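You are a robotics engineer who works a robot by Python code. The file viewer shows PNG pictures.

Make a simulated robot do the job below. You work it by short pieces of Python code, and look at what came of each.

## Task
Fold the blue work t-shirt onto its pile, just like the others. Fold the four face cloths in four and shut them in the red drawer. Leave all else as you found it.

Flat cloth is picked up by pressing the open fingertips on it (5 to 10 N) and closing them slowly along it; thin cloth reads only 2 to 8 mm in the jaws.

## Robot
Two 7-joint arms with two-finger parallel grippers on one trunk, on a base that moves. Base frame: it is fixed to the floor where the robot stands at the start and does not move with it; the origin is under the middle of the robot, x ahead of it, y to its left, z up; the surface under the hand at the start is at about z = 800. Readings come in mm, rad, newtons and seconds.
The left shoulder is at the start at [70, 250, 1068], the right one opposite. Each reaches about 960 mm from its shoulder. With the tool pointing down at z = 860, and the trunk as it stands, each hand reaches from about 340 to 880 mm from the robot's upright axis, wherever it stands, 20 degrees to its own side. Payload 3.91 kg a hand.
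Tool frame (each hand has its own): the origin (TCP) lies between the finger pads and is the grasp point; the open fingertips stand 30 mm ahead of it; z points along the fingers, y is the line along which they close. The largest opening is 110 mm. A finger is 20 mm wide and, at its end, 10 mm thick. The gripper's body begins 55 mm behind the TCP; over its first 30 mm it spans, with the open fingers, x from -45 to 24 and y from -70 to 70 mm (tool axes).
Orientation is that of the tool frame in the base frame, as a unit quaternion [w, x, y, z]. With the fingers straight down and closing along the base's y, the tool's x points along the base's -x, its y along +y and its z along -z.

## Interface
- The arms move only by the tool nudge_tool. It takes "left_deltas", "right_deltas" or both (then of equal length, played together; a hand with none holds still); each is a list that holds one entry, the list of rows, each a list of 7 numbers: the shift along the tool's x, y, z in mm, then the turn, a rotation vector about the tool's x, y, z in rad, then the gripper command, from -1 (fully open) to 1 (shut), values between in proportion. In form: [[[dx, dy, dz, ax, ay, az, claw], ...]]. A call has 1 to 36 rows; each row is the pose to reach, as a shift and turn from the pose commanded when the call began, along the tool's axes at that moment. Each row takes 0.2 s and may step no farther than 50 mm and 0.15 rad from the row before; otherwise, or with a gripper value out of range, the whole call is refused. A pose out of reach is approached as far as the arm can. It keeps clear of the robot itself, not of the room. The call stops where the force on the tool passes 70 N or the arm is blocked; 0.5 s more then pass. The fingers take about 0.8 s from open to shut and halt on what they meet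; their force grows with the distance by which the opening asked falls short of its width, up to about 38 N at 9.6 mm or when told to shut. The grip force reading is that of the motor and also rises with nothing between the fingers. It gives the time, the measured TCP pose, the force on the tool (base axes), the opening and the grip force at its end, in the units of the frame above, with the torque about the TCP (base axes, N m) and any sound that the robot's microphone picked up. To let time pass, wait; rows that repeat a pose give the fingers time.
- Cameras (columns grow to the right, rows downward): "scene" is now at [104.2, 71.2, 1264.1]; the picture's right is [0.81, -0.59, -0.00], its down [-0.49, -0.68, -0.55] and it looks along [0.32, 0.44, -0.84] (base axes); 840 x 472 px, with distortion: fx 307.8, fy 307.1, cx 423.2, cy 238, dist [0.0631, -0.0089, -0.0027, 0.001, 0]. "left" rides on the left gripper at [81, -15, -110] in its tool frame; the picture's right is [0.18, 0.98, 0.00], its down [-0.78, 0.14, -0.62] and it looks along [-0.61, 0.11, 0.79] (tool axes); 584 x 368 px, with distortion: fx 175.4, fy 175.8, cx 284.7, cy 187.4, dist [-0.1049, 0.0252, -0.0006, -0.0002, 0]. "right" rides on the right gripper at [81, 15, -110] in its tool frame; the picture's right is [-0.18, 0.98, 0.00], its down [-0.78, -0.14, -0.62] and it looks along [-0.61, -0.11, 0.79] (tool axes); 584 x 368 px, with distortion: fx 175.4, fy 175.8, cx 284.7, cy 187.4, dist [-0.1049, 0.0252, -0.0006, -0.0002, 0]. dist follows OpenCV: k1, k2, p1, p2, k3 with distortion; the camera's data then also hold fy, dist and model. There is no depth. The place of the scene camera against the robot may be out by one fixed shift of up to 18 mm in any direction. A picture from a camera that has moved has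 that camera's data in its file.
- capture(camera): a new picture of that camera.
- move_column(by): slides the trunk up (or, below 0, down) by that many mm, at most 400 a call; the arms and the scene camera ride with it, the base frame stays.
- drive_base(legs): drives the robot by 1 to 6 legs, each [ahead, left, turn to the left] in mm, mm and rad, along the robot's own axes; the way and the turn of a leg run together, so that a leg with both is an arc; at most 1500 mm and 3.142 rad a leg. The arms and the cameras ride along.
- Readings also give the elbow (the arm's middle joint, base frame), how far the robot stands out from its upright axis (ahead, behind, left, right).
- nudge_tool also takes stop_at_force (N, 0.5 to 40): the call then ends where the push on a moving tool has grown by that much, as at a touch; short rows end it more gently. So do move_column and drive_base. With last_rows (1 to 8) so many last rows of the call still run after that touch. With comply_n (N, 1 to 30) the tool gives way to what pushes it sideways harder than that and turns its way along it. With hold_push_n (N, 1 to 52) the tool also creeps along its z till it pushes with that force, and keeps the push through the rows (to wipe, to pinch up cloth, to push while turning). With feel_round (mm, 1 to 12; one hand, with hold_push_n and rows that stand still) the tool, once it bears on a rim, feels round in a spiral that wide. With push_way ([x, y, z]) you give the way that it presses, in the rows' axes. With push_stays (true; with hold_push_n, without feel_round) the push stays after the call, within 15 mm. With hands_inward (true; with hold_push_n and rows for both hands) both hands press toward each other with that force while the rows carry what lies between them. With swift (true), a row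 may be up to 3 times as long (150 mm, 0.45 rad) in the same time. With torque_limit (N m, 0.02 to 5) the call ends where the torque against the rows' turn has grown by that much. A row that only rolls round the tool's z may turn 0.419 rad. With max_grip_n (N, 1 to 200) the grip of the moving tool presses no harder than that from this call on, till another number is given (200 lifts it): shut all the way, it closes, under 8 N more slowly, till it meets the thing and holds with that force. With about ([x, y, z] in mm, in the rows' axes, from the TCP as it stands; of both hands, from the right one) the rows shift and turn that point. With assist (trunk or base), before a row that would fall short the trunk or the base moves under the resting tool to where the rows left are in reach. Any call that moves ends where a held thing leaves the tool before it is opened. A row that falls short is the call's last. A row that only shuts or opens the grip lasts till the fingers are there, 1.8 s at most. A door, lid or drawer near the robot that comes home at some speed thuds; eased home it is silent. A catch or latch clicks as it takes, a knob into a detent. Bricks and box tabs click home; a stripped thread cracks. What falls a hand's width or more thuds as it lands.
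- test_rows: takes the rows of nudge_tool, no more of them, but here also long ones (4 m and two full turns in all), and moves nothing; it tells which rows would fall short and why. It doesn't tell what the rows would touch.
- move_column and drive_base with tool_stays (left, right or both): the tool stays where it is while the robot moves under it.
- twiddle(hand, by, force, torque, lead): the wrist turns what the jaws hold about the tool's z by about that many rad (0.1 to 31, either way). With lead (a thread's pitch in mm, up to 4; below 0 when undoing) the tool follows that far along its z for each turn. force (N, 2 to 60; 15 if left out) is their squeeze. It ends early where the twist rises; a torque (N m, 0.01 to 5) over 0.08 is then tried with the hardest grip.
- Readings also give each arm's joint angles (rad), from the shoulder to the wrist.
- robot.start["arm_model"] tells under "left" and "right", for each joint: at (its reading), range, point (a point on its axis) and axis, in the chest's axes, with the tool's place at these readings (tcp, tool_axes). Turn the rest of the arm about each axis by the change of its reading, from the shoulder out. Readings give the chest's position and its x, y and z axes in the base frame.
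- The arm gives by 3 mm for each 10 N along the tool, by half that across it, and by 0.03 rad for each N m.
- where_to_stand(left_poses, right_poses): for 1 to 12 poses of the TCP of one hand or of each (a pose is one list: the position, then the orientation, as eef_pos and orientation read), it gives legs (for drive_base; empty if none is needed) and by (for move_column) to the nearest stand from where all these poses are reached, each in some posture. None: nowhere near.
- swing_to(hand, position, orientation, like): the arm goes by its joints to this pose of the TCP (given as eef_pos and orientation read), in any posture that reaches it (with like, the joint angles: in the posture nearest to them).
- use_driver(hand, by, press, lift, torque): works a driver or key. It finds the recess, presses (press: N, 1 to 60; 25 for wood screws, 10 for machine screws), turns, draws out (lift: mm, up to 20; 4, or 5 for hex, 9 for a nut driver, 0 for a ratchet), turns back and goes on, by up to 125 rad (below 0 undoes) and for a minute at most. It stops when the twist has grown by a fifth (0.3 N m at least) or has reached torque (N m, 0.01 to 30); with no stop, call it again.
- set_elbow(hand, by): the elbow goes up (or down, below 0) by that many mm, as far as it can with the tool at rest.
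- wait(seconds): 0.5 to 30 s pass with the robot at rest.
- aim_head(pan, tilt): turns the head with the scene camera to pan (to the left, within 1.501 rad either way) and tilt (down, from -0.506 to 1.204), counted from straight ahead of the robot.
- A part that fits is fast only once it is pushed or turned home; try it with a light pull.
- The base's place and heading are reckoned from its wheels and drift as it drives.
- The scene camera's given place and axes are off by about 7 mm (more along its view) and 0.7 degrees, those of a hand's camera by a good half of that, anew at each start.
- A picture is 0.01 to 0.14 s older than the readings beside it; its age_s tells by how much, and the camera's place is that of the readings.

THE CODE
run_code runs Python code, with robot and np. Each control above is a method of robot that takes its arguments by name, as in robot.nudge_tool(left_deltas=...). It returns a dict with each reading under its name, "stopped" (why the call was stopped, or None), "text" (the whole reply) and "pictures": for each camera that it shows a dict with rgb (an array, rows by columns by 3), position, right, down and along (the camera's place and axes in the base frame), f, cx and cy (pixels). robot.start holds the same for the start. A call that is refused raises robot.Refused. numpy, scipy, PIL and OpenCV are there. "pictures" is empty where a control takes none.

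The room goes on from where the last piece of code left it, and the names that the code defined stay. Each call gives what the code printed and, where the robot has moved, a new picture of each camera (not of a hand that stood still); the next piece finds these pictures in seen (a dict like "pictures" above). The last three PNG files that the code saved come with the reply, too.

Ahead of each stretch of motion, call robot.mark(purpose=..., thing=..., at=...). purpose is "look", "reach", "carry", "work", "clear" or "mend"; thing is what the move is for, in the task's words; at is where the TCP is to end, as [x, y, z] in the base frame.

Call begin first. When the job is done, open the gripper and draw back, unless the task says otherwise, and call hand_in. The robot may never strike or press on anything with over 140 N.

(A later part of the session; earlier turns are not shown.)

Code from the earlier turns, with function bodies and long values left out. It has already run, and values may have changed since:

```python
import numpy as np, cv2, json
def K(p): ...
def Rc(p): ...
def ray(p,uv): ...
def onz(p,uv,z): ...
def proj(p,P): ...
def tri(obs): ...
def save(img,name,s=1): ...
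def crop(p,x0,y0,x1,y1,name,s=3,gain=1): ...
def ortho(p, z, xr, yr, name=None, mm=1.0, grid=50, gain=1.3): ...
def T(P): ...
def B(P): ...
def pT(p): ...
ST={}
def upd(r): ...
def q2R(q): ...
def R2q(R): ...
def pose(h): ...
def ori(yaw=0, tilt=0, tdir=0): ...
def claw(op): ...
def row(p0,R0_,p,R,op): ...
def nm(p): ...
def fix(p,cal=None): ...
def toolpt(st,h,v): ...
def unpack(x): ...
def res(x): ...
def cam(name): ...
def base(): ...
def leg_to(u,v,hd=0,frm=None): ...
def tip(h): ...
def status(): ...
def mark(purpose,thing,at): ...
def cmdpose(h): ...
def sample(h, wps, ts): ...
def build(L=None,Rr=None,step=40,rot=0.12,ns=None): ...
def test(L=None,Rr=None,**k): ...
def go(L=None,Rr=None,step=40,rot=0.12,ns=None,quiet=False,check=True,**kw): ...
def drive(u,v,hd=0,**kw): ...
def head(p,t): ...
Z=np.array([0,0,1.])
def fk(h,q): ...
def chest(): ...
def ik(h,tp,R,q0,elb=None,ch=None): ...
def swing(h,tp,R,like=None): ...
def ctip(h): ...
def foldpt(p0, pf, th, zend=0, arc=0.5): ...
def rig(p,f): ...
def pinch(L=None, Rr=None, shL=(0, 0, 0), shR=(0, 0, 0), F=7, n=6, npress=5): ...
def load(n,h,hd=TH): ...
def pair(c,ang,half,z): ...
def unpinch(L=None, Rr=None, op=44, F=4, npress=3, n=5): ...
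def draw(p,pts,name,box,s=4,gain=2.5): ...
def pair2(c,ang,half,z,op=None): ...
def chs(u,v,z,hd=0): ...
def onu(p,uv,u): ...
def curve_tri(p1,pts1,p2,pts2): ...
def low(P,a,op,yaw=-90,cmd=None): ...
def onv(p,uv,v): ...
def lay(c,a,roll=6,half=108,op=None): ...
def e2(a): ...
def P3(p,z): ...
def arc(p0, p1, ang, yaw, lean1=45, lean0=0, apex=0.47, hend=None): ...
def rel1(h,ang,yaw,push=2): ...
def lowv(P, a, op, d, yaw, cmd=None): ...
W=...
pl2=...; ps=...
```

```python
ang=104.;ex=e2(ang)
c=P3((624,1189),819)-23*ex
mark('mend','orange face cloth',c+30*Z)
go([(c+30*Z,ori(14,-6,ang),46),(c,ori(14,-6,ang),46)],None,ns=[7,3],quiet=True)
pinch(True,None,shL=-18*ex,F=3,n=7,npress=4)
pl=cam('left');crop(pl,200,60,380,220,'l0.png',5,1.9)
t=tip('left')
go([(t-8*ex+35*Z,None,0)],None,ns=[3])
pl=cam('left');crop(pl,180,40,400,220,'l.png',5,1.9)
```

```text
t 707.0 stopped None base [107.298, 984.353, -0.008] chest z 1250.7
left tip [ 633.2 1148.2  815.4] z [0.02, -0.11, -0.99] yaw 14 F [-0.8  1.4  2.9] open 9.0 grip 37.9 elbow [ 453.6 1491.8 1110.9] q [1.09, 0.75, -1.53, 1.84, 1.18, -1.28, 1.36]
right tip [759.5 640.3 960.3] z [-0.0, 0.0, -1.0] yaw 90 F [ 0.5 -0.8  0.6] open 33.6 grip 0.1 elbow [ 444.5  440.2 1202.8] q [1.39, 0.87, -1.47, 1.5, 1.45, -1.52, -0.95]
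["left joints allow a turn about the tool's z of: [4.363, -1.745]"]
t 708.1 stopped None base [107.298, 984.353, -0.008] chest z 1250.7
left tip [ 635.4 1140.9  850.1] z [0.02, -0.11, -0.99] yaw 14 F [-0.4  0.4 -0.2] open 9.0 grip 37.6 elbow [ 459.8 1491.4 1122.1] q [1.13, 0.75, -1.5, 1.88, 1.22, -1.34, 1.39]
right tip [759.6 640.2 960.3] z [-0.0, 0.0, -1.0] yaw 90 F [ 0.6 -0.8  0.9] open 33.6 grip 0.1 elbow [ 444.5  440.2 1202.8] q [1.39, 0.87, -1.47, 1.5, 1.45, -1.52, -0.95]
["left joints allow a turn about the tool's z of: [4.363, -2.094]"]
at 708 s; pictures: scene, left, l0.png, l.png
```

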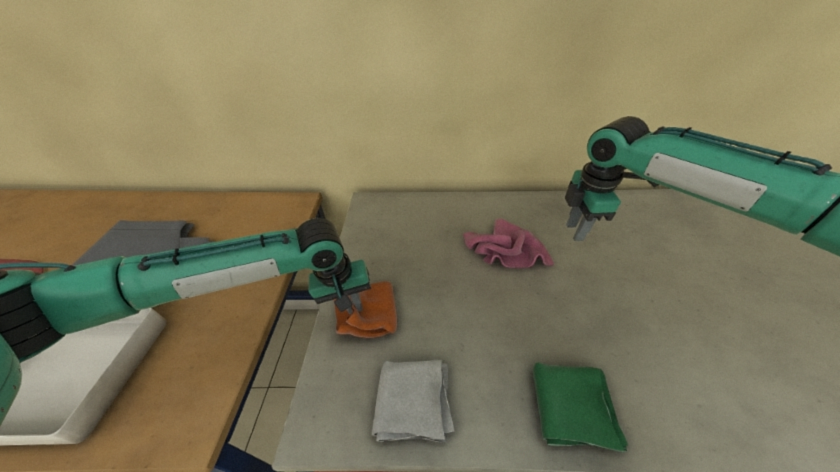

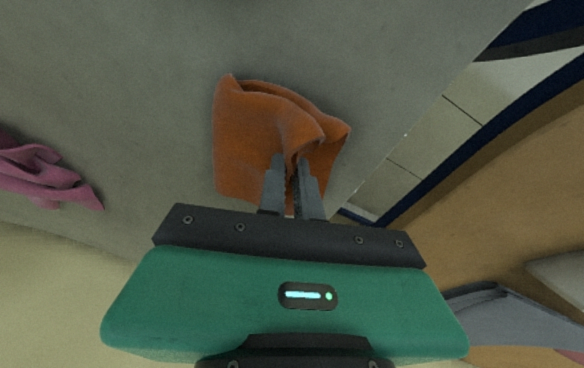

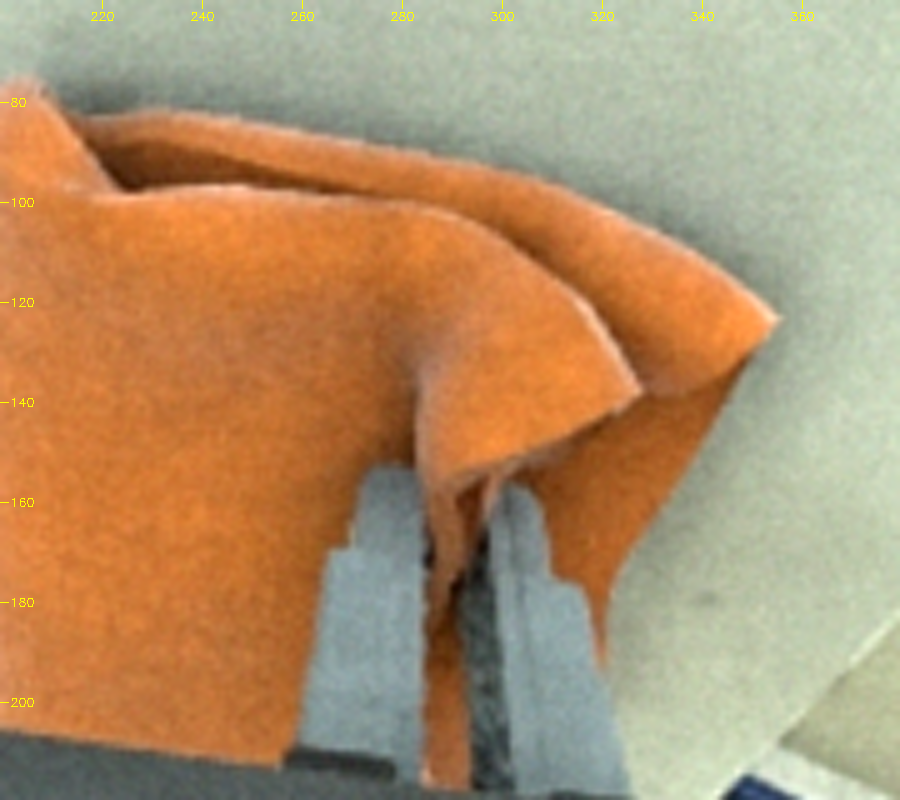

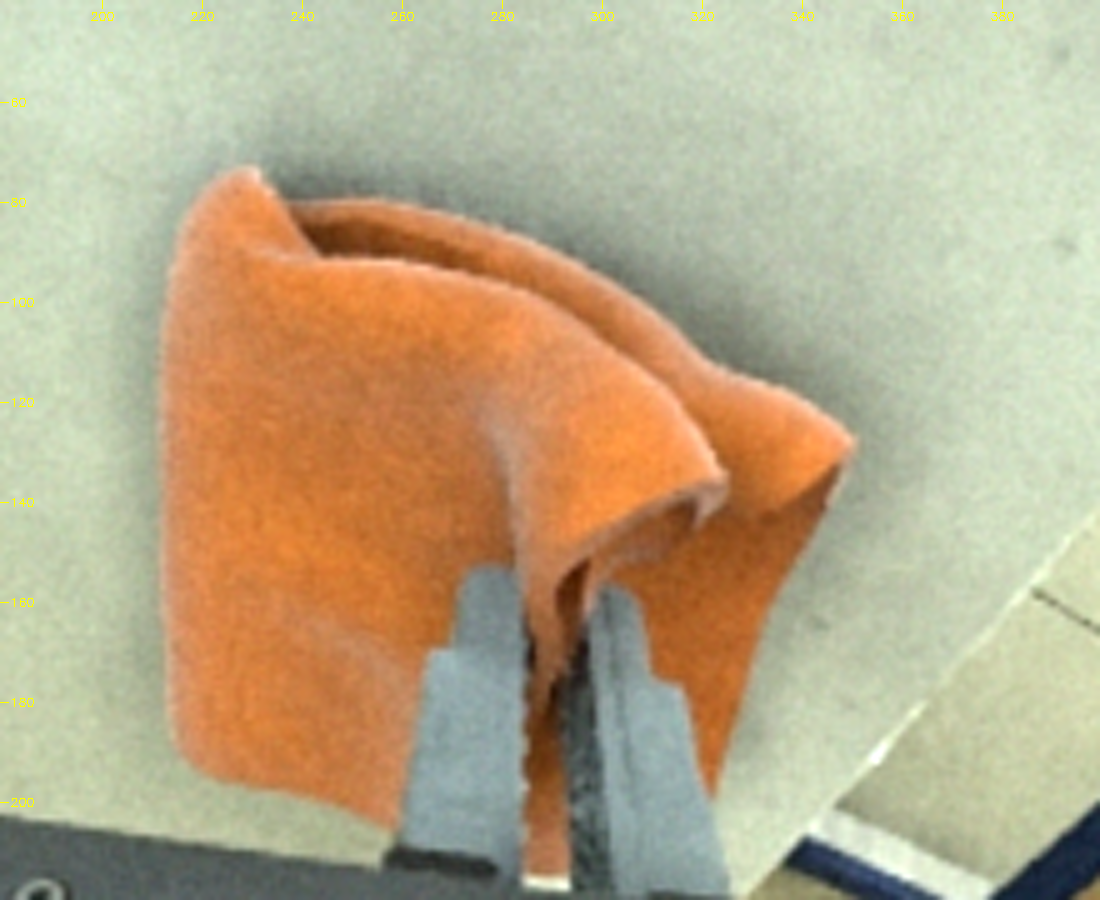

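```python
L=[(t+6*Z,None,0),(t+14*ex+9*Z,None,36),(t+40*ex+38*Z,ori(14,20,ang+180),36),(P3((648,1222),850),ori(14,50,ang+180),32)]
go(L,None,ns=[3,4,4,5])
pl2=cam('left');ps=cam('scene')
crop(pl2,170,20,400,220,'l.png',6,2.0);ortho(pl2,815,(540,800),(980,1240),'o.png',0.3,20,1.9);crop(ps,325,270,420,350,'s.png',10,1.5)
```

```text
t 712.0 stopped None base [107.298, 984.353, -0.008] chest z 1251.0
left tip [ 647.8 1222.4  850.3] z [0.19, -0.74, -0.64] yaw 14 F [-0.3  0.8  0.4] open 33.3 grip 0.0 elbow [ 317.9 1586.9 1117.9] q [0.76, 1.13, -1.23, 1.78, 1.98, -0.67, 0.39]
right tip [759.4 640.8 960.5] z [-0.0, -0.0, -1.0] yaw 90 F [ 0.6 -0.8  0.5] open 33.6 grip 0.0 elbow [ 444.6  441.1 1202.9] q [1.39, 0.87, -1.47, 1.5, 1.45, -1.52, -0.95]
["left joints allow a turn about the tool's z of: [3.491, -3.142]"]
at 712 s; pictures: scene, left, l.png, o.png, s.png
```

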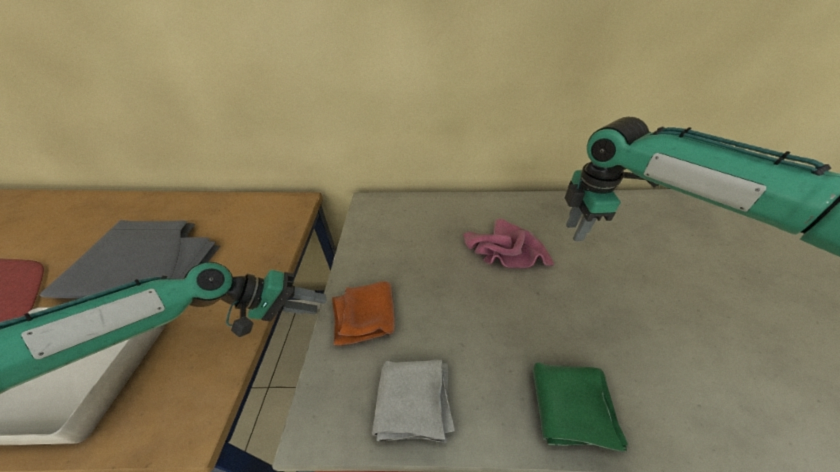

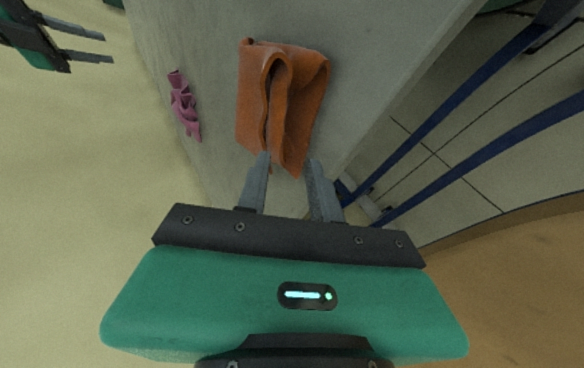

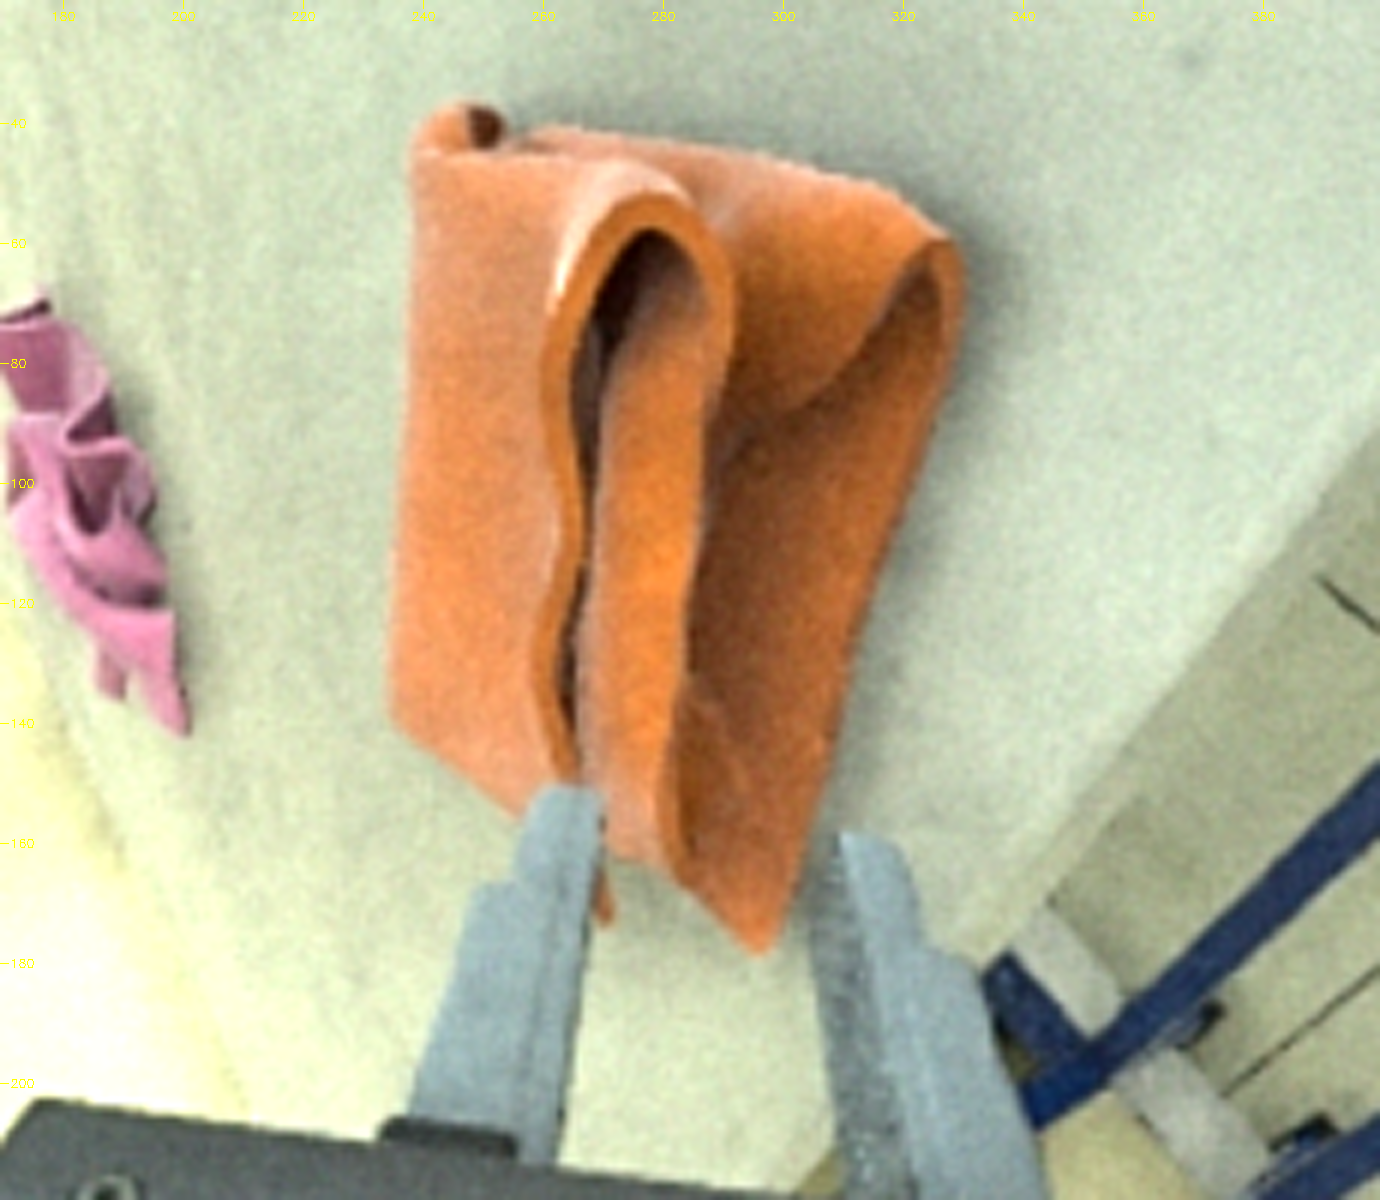

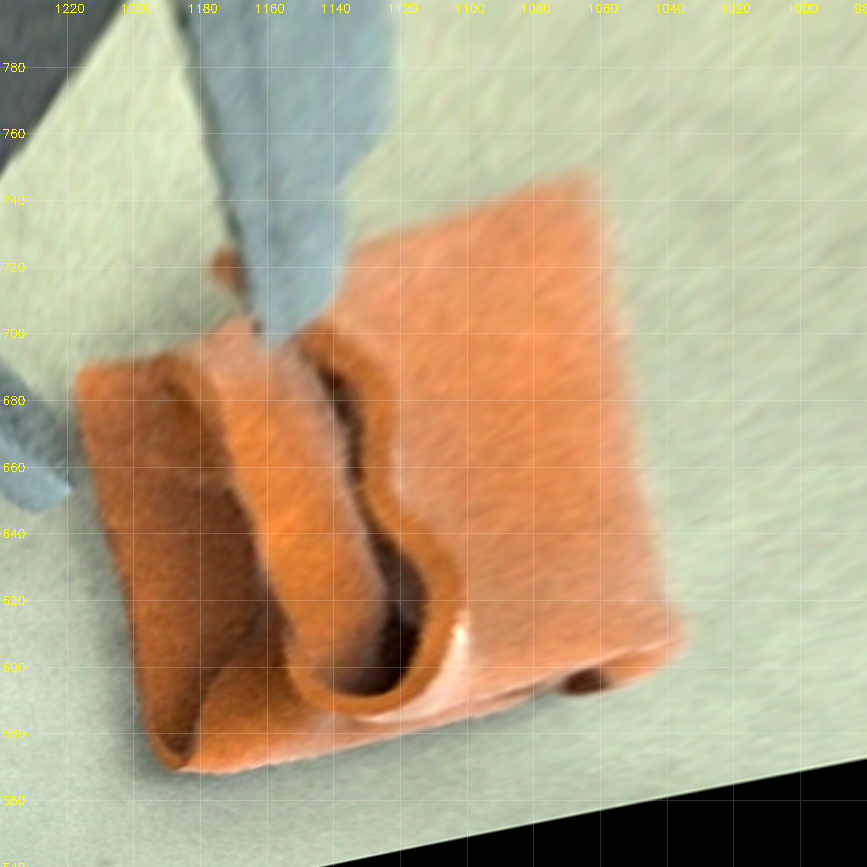

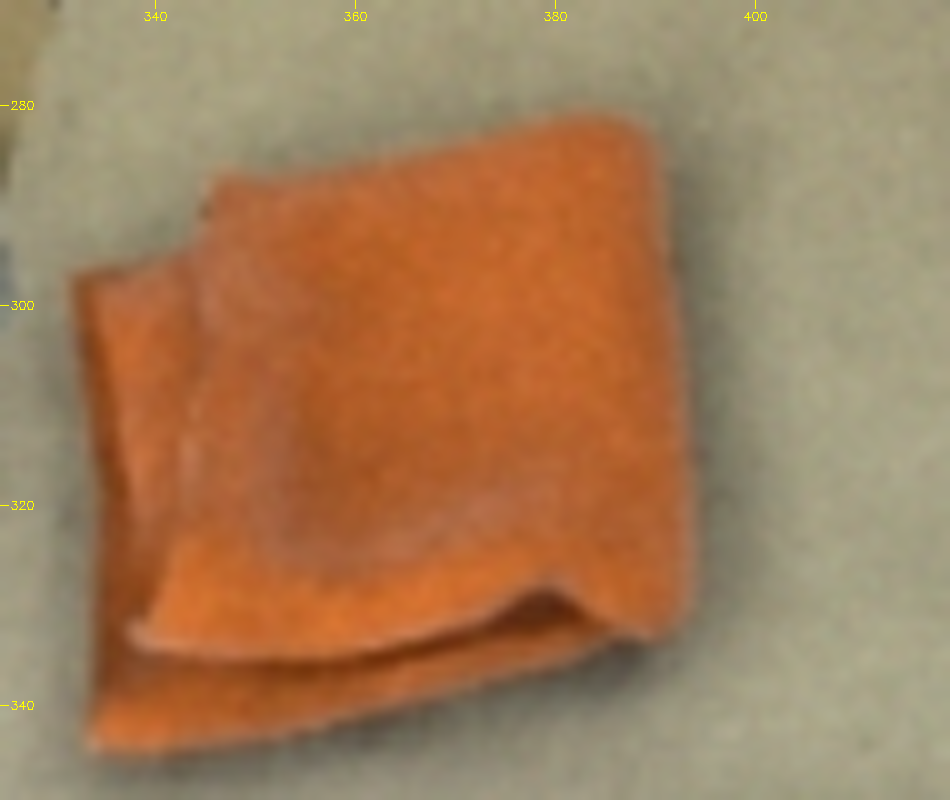

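```python
print('tube',tri([(pl2,(283,55)),(ps,(337.5,333))]),tri([(pl2,(277,53)),(ps,(338,333))]))
print('third');curve_tri(ps,[(338.5,323),(336.5,312),(334,302)],pl2,[(290,65),(288,85),(285,110),(283,135),(279,155),(283,166)])
print('fourth');curve_tri(ps,[(341,327),(343,315),(344.5,300)],pl2,[(268,58),(261,75),(263,95),(264,110),(259,128),(263,148)])
c=P3((607,1158),833);Rg=ori(14,50,ang+180);y=Rg[:,1];pts=[c,c+16*y,c-16*y,c-20*Rg[:,2]];print(pts)
draw(pl2,pts,'l.png',(170,20,400,220),6,2.0)
```

```text
tube (array([ 578.8, 1167.6,  845.6]), [1.1, 1.1]) (array([ 577.9, 1165.3,  849.6]), [0.0, 0.0])
third
(338.5, 323) [286.  98.] [ 611. 1174.  832.] [0.1, 0.1]
(336.5, 312) [283. 130.] [ 640. 1184.  832.] [0.0, 0.0]
(334, 302) [279. 154.] [ 664. 1194.  835.] [0.1, 0.1]
fourth
(341, 327) [265.  65.] [ 589. 1160.  854.] [0.0, 0.0]
(343, 315) [263. 102.] [ 622. 1163.  848.] [0.1, 0.1]
(344.5, 300) [262. 141.] [ 665. 1168.  842.] [0.0, 0.0]
[array([ 607., 1158.,  833.]), array([ 604.5, 1168. ,  820.7]), array([ 609.5, 1148. ,  845.3]), array([ 603.3, 1172.9,  845.9])]
at 712 s; pictures: l.png
```

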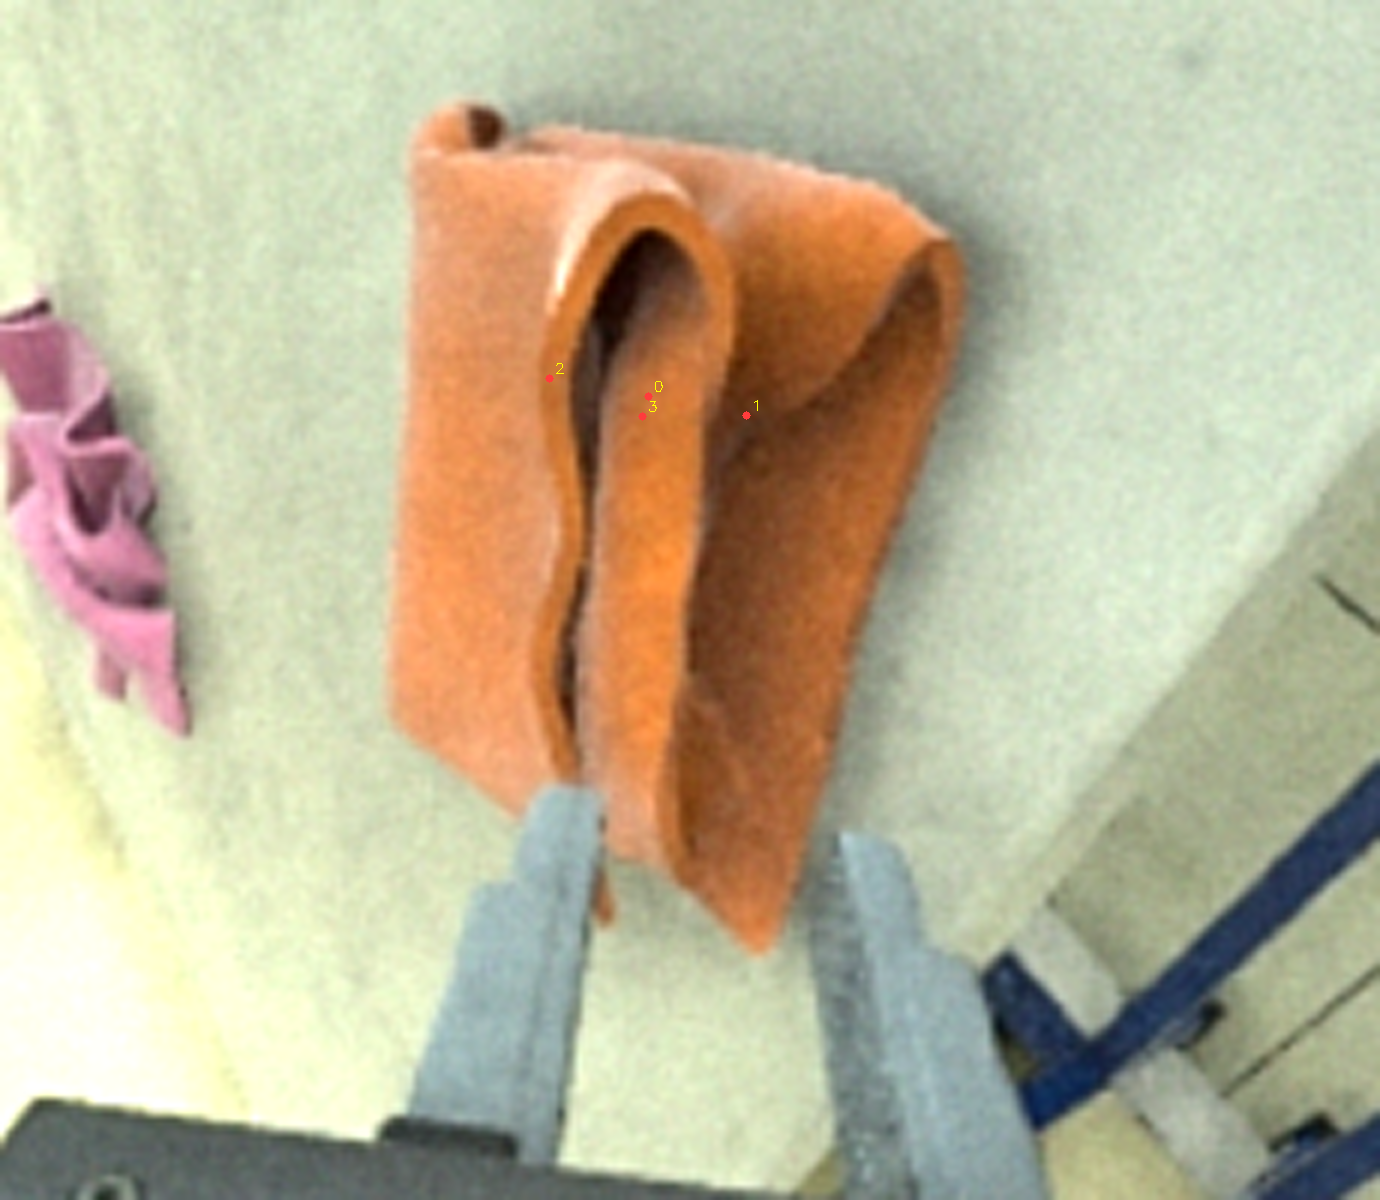

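```python
d=ang+180
W=[lowv((617,1185,838),57,28,d,14),lowv((625,1150,838),57,28,d,14),lowv((625,1149,844),57,4,d,14,0),(None,None,0)]
go(W,None,ns=[4,4,4,2])
t=tip('left')
if ST['left_opening']>1.0:
    go([(t-22*ex+42*Z,ori(14,35,d),0)],None,ns=[4])
pl2=cam('left');ps=cam('scene')
crop(pl2,170,20,400,220,'l.png',6,2.0);crop(ps,315,250,420,350,'s.png',8,1.5)
```

```text
t 714.8 stopped None base [107.298, 984.353, -0.008] chest z 1250.7
left tip [ 624.6 1147.6  845.2] z [0.2, -0.82, -0.54] yaw 14 F [-0.3  0.6  0.5] open 0.0 grip 7.7 elbow [ 328.7 1571.4 1092. ] q [0.72, 1.05, -1.27, 1.85, 2.0, -0.52, 0.4]
right tip [759.4 640.7 960.4] z [-0.0, -0.0, -1.0] yaw 90 F [ 0.6 -0.7  0.5] open 33.6 grip 0.1 elbow [ 444.6  441.1 1202.9] q [1.39, 0.87, -1.47, 1.5, 1.45, -1.52, -0.95]
["left joints allow a turn about the tool's z of: [3.491, -3.142]"]
at 715 s; pictures: scene, left, l.png, s.png
```

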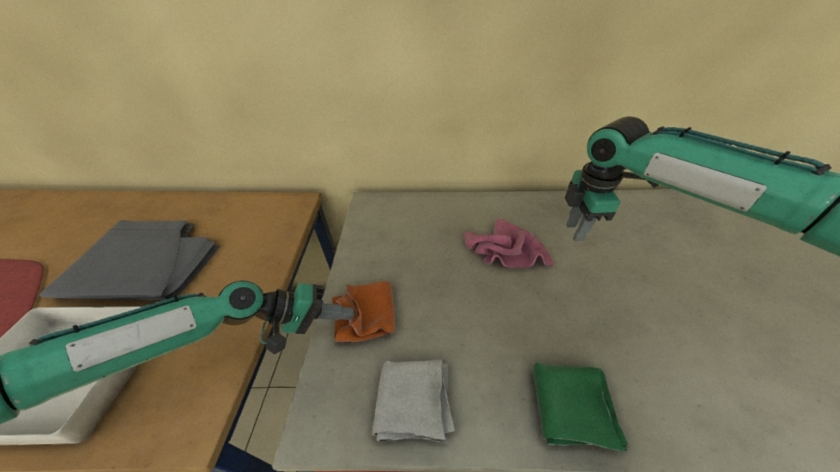

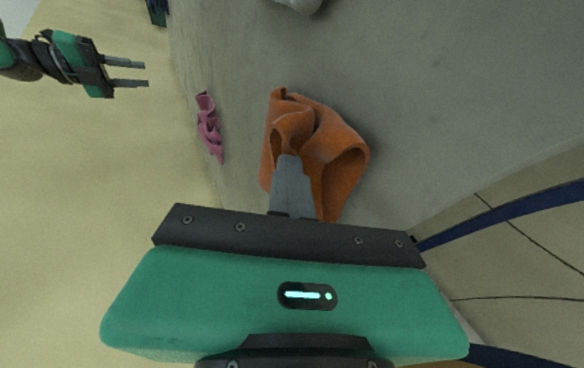

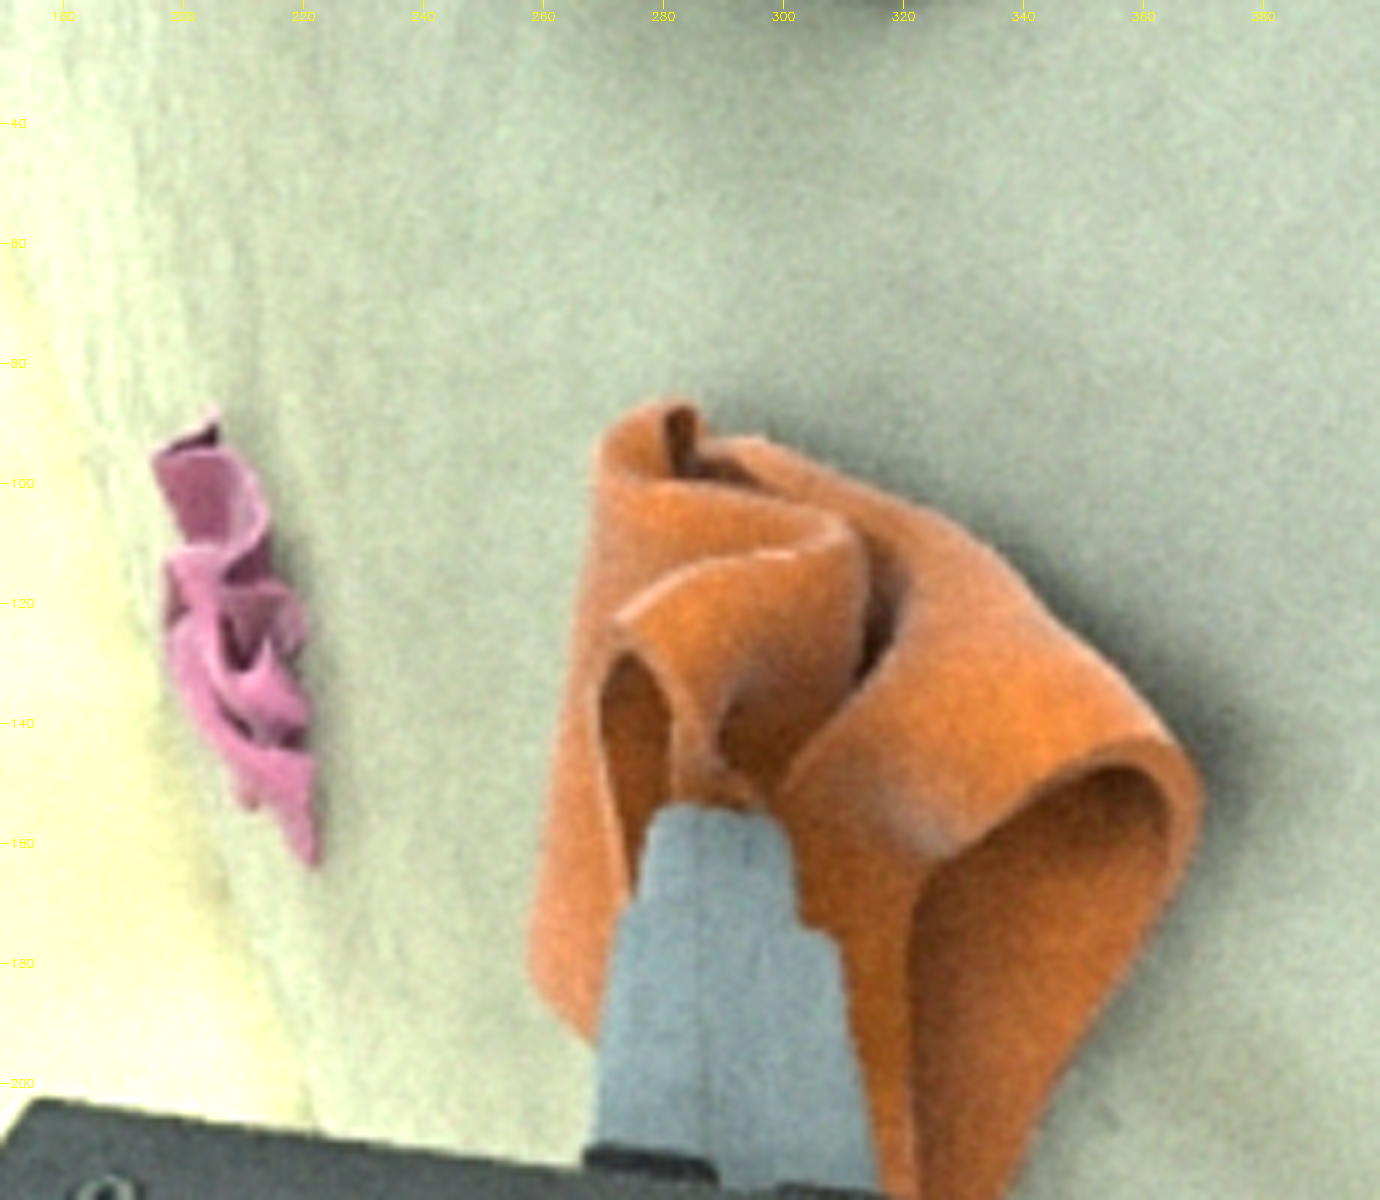

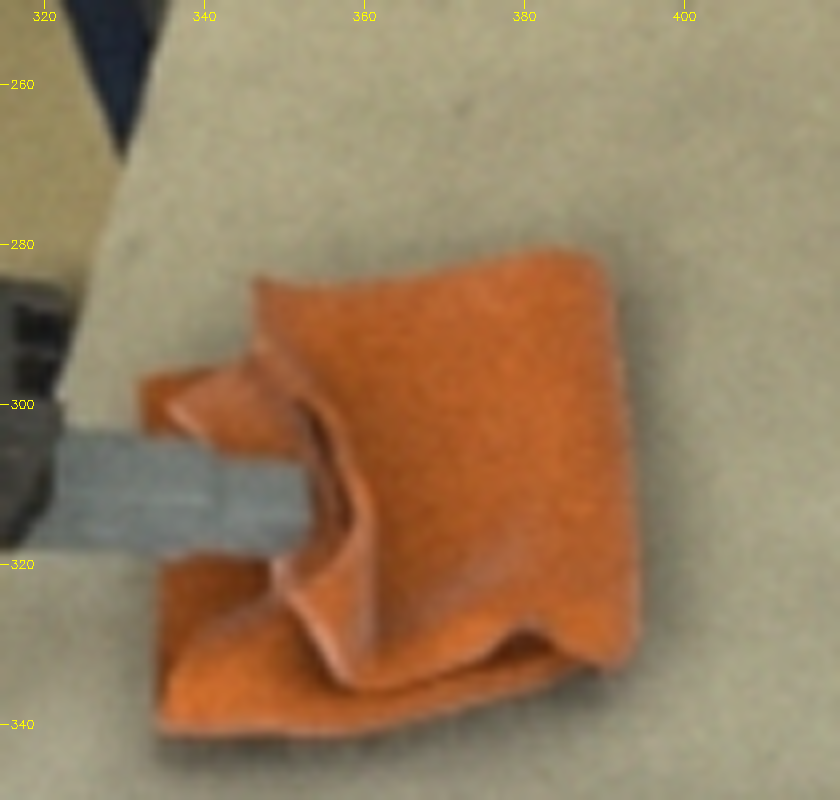

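```python
W=[lowv((624,1151,845),60,60,d,14),lowv((625,1148,842),25,56,d,14),lowv((626,1146,838),15,44,d,14),lowv((629,1134,842),15,6,d,14,0),(None,None,0)]
go(W,None,ns=[4,5,2,4,2])
t=tip('left')
if ST['left_opening']>1.0:
    go([(t-22*ex+40*Z,ori(14,5,d),0)],None,ns=[4])
pl2=cam('left');ps=cam('scene')
crop(pl2,170,20,400,220,'l.png',6,2.0);crop(ps,315,250,420,350,'s.png',8,1.5)
```

```text
t 718.6 stopped None base [107.298, 984.353, -0.008] chest z 1249.6
left tip [ 629.7 1131.4  843.1] z [0.06, -0.25, -0.97] yaw 14 F [-0.5  0.6  0.2] open 2.5 grip 38.1 elbow [ 448.9 1509.2 1136. ] q [1.17, 0.81, -1.59, 1.92, 1.24, -1.12, 1.39]
right tip [759.5 640.3 960.2] z [-0.0, -0.0, -1.0] yaw 90 F [ 0.3 -0.7  0.5] open 33.6 grip 0.1 elbow [ 444.3  440.2 1202.9] q [1.39, 0.87, -1.47, 1.5, 1.46, -1.52, -0.95]
["left joints allow a turn about the tool's z of: [4.363, -1.745]"]
t 720.0 stopped None base [107.298, 984.353, -0.008] chest z 1251.4
left tip [ 635.  1109.9  883.2] z [0.03, -0.09, -1.0] yaw 14 F [-0.4  0.7  0. ] open 2.5 grip 38.2 elbow [ 489.5 1471.2 1159. ] q [1.28, 0.69, -1.61, 1.9, 1.28, -1.34, 1.49]
right tip [759.4 640.4 960.1] z [-0.0, -0.0, -1.0] yaw 90 F [ 0.6 -0.6  0.6] open 33.6 grip 0.0 elbow [ 443.5  440.4 1204.1] q [1.39, 0.87, -1.47, 1.5, 1.45, -1.52, -0.95]
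["left joints allow a turn about the tool's z of: [4.538, -1.571]"]
at 720 s; pictures: scene, left, l.png, s.png
```

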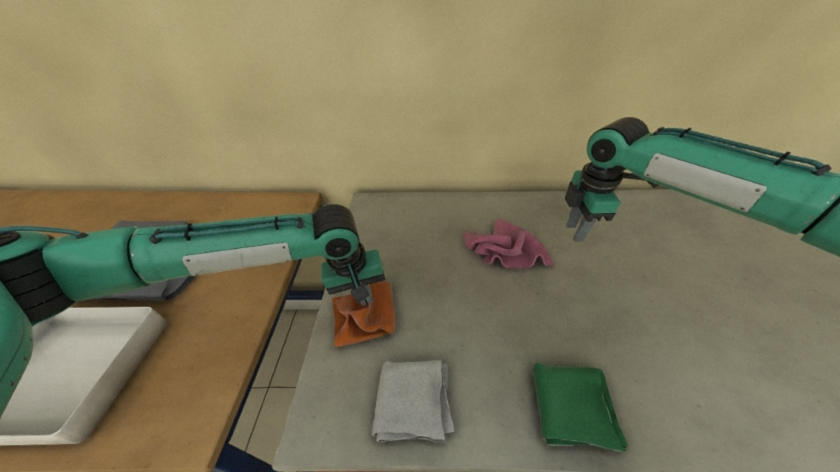

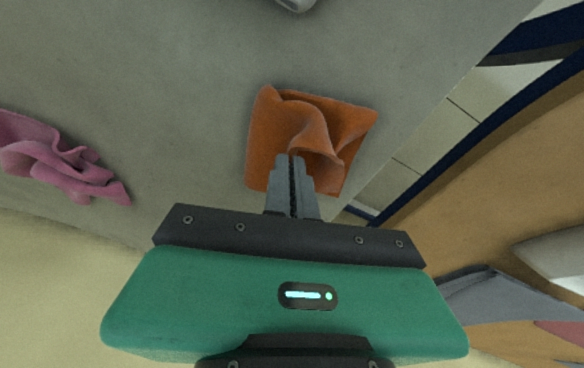

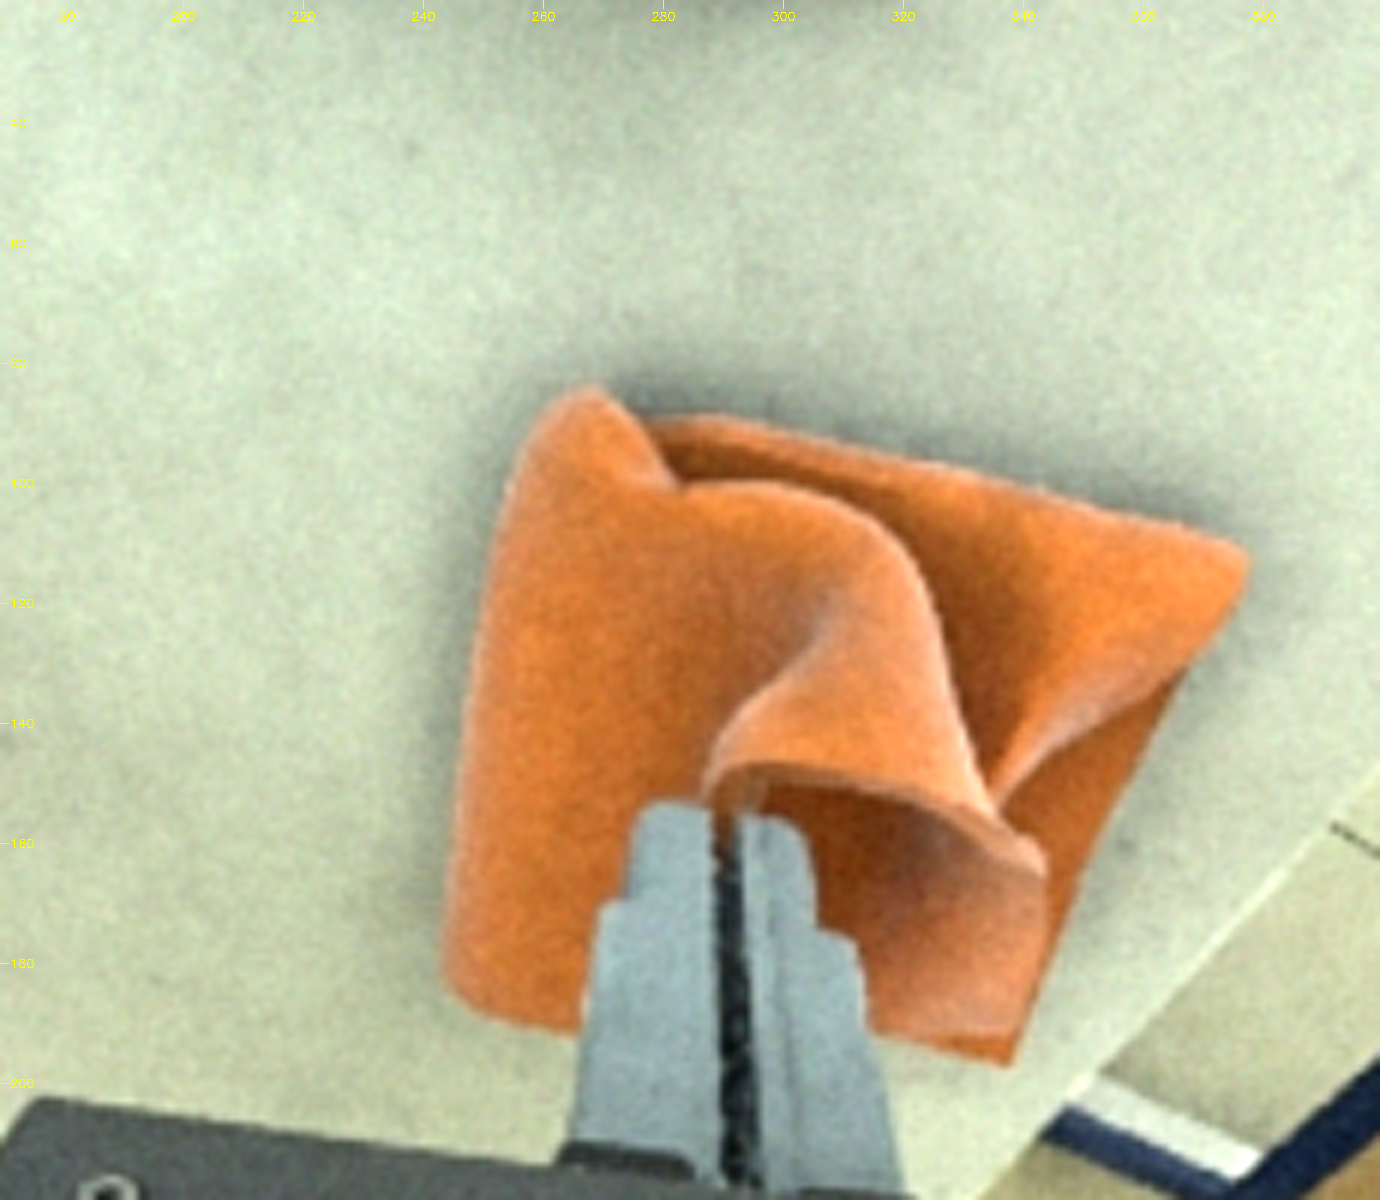

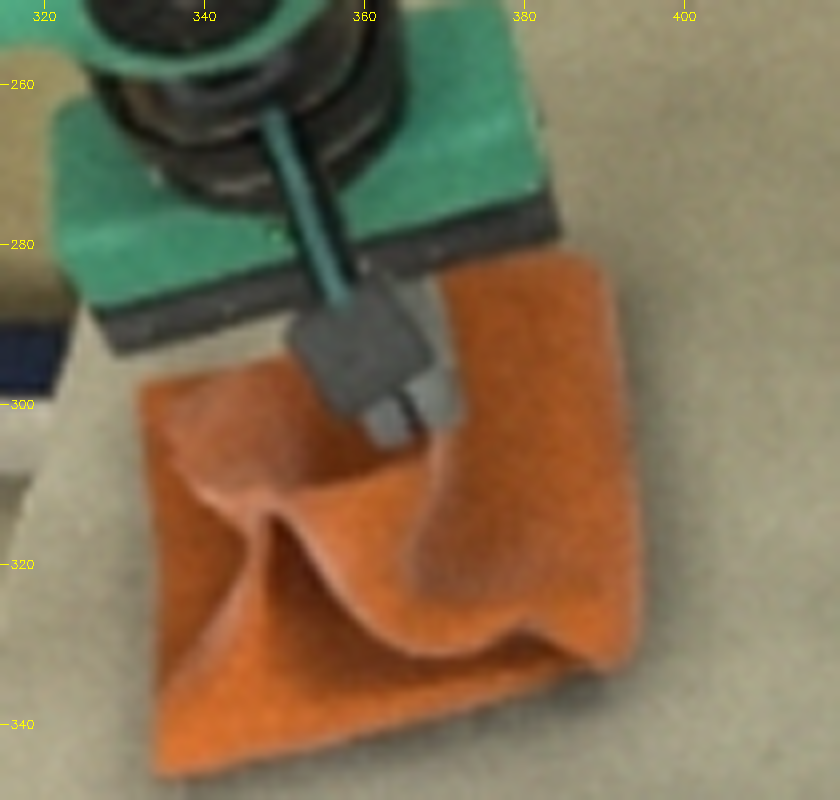

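```python
status()
p=cam('scene'); ortho(p,805,(350,1050),(550,1300),'o.png',1.0,50,1.2)
```

```text
t 720.0 stopped None base [107.298, 984.353, -0.008] chest z 1251.4
left tip [ 635.  1109.9  883.2] z [0.03, -0.09, -1.0] yaw 14 F [-0.4  0.7  0. ] open 2.5 grip 38.2 elbow [ 489.5 1471.2 1159. ] q [1.28, 0.69, -1.61, 1.9, 1.28, -1.34, 1.49]
right tip [759.4 640.4 960.1] z [-0.0, -0.0, -1.0] yaw 90 F [ 0.6 -0.6  0.6] open 33.6 grip 0.0 elbow [ 443.5  440.4 1204.1] q [1.39, 0.87, -1.47, 1.5, 1.45, -1.52, -0.95]
["left joints allow a turn about the tool's z of: [4.538, -1.571]"]
at 720 s; pictures: o.png
```

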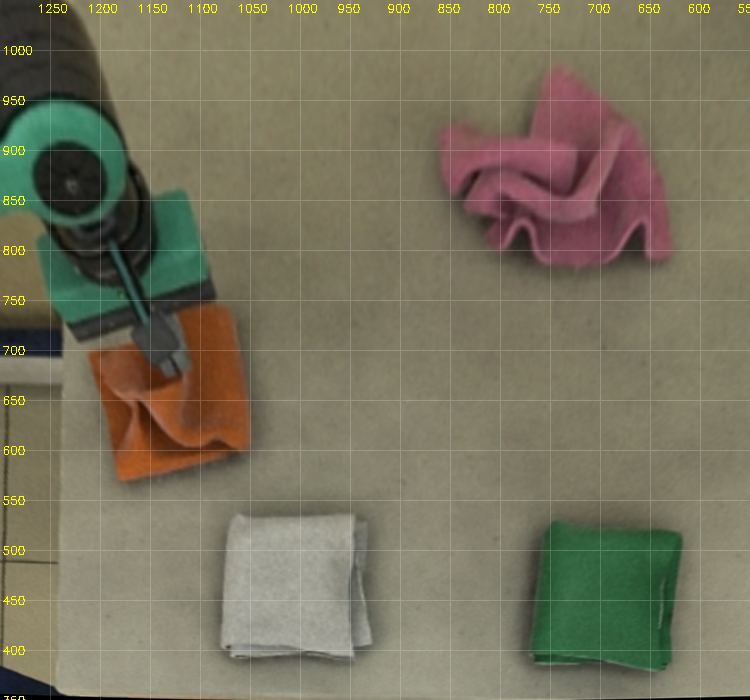

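```python
p=cam('scene'); print(p['position'])
c=proj(p,np.array([650,1130,820.]));print(c)
x,y=int(np.ravel(c)[0]),int(np.ravel(c)[1])
crop(p,x-70,y-60,x+70,y+60,'a.png',7,1.4)
pl=cam('left'); crop(pl,100,0,484,368,'b.png',2.5 if False else 2,1.4)
pr=cam('right'); crop(pr,0,0,584,368,'c.png',2,1.4)
```

```text
[ 260.9  974.6 1465.2]
[361.2 310.5]
at 720 s; pictures: a.png, b.png, c.png
```

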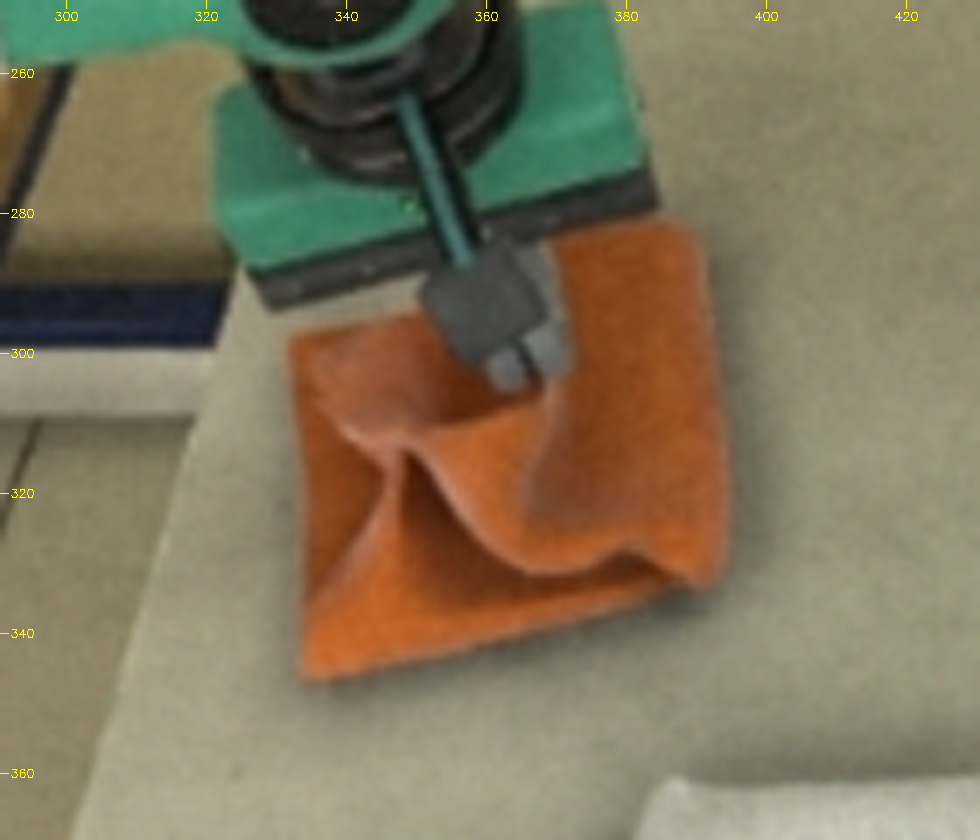

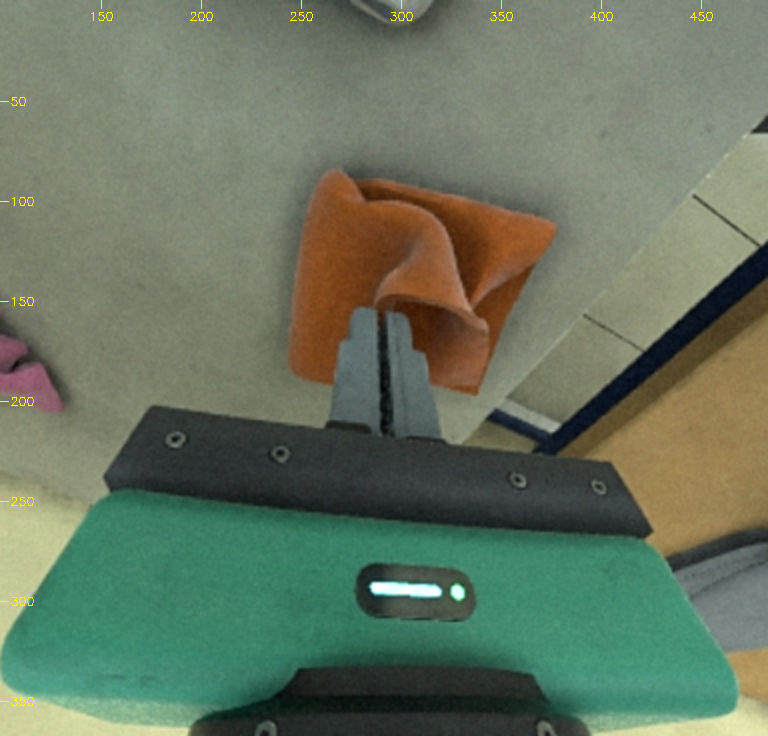

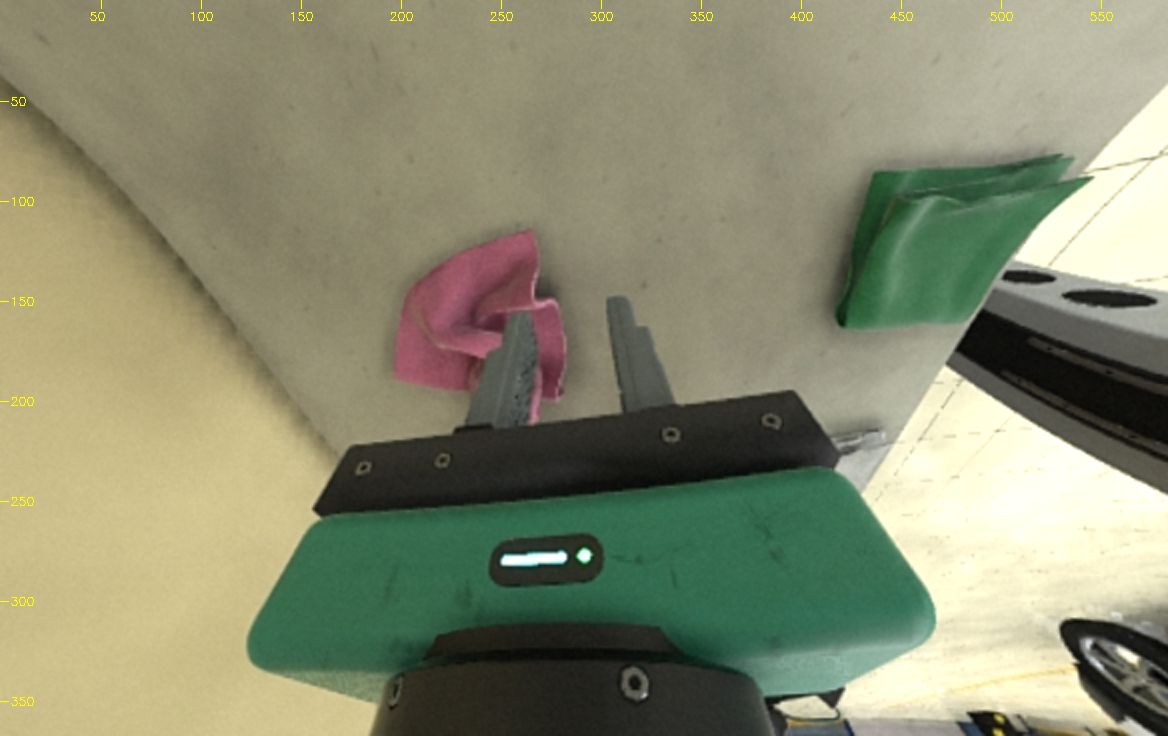

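```python
mark('mend','orange face cloth',(680,945,822))
go([((645,1070,908),ori(14,0,104),0),((657,1025,905),ori(14,10,104),0)],None,ns=[3,3])
p=cam('scene');c=np.ravel(proj(p,np.array([650,1100,820.])));x,y=int(c[0]),int(c[1])
crop(p,x-70,y-60,x+70,y+60,'a.png',7,1.4)
pl=cam('left'); crop(pl,200,50,484,250,'b.png',4,1.4)
```

```text
t 721.8 stopped None base [107.298, 984.353, -0.008] chest z 1251.0
left tip [ 657.6 1024.7  904.7] z [-0.04, 0.17, -0.98] yaw 14 F [-0.4  0.4  0.2] open 2.5 grip 37.3 elbow [ 559.2 1340.  1176. ] q [1.38, 0.32, -1.66, 1.63, 1.38, -1.62, 1.58]
right tip [759.5 639.9 960.2] z [-0.0, 0.0, -1.0] yaw 90 F [ 0.3 -0.3  0.6] open 33.6 grip 0.0 elbow [ 443.5  440.4 1204.1] q [1.39, 0.87, -1.47, 1.51, 1.45, -1.52, -0.94]
["left joints allow a turn about the tool's z of: [4.538, -1.396]"]
at 722 s; pictures: scene, left, a.png, b.png
```

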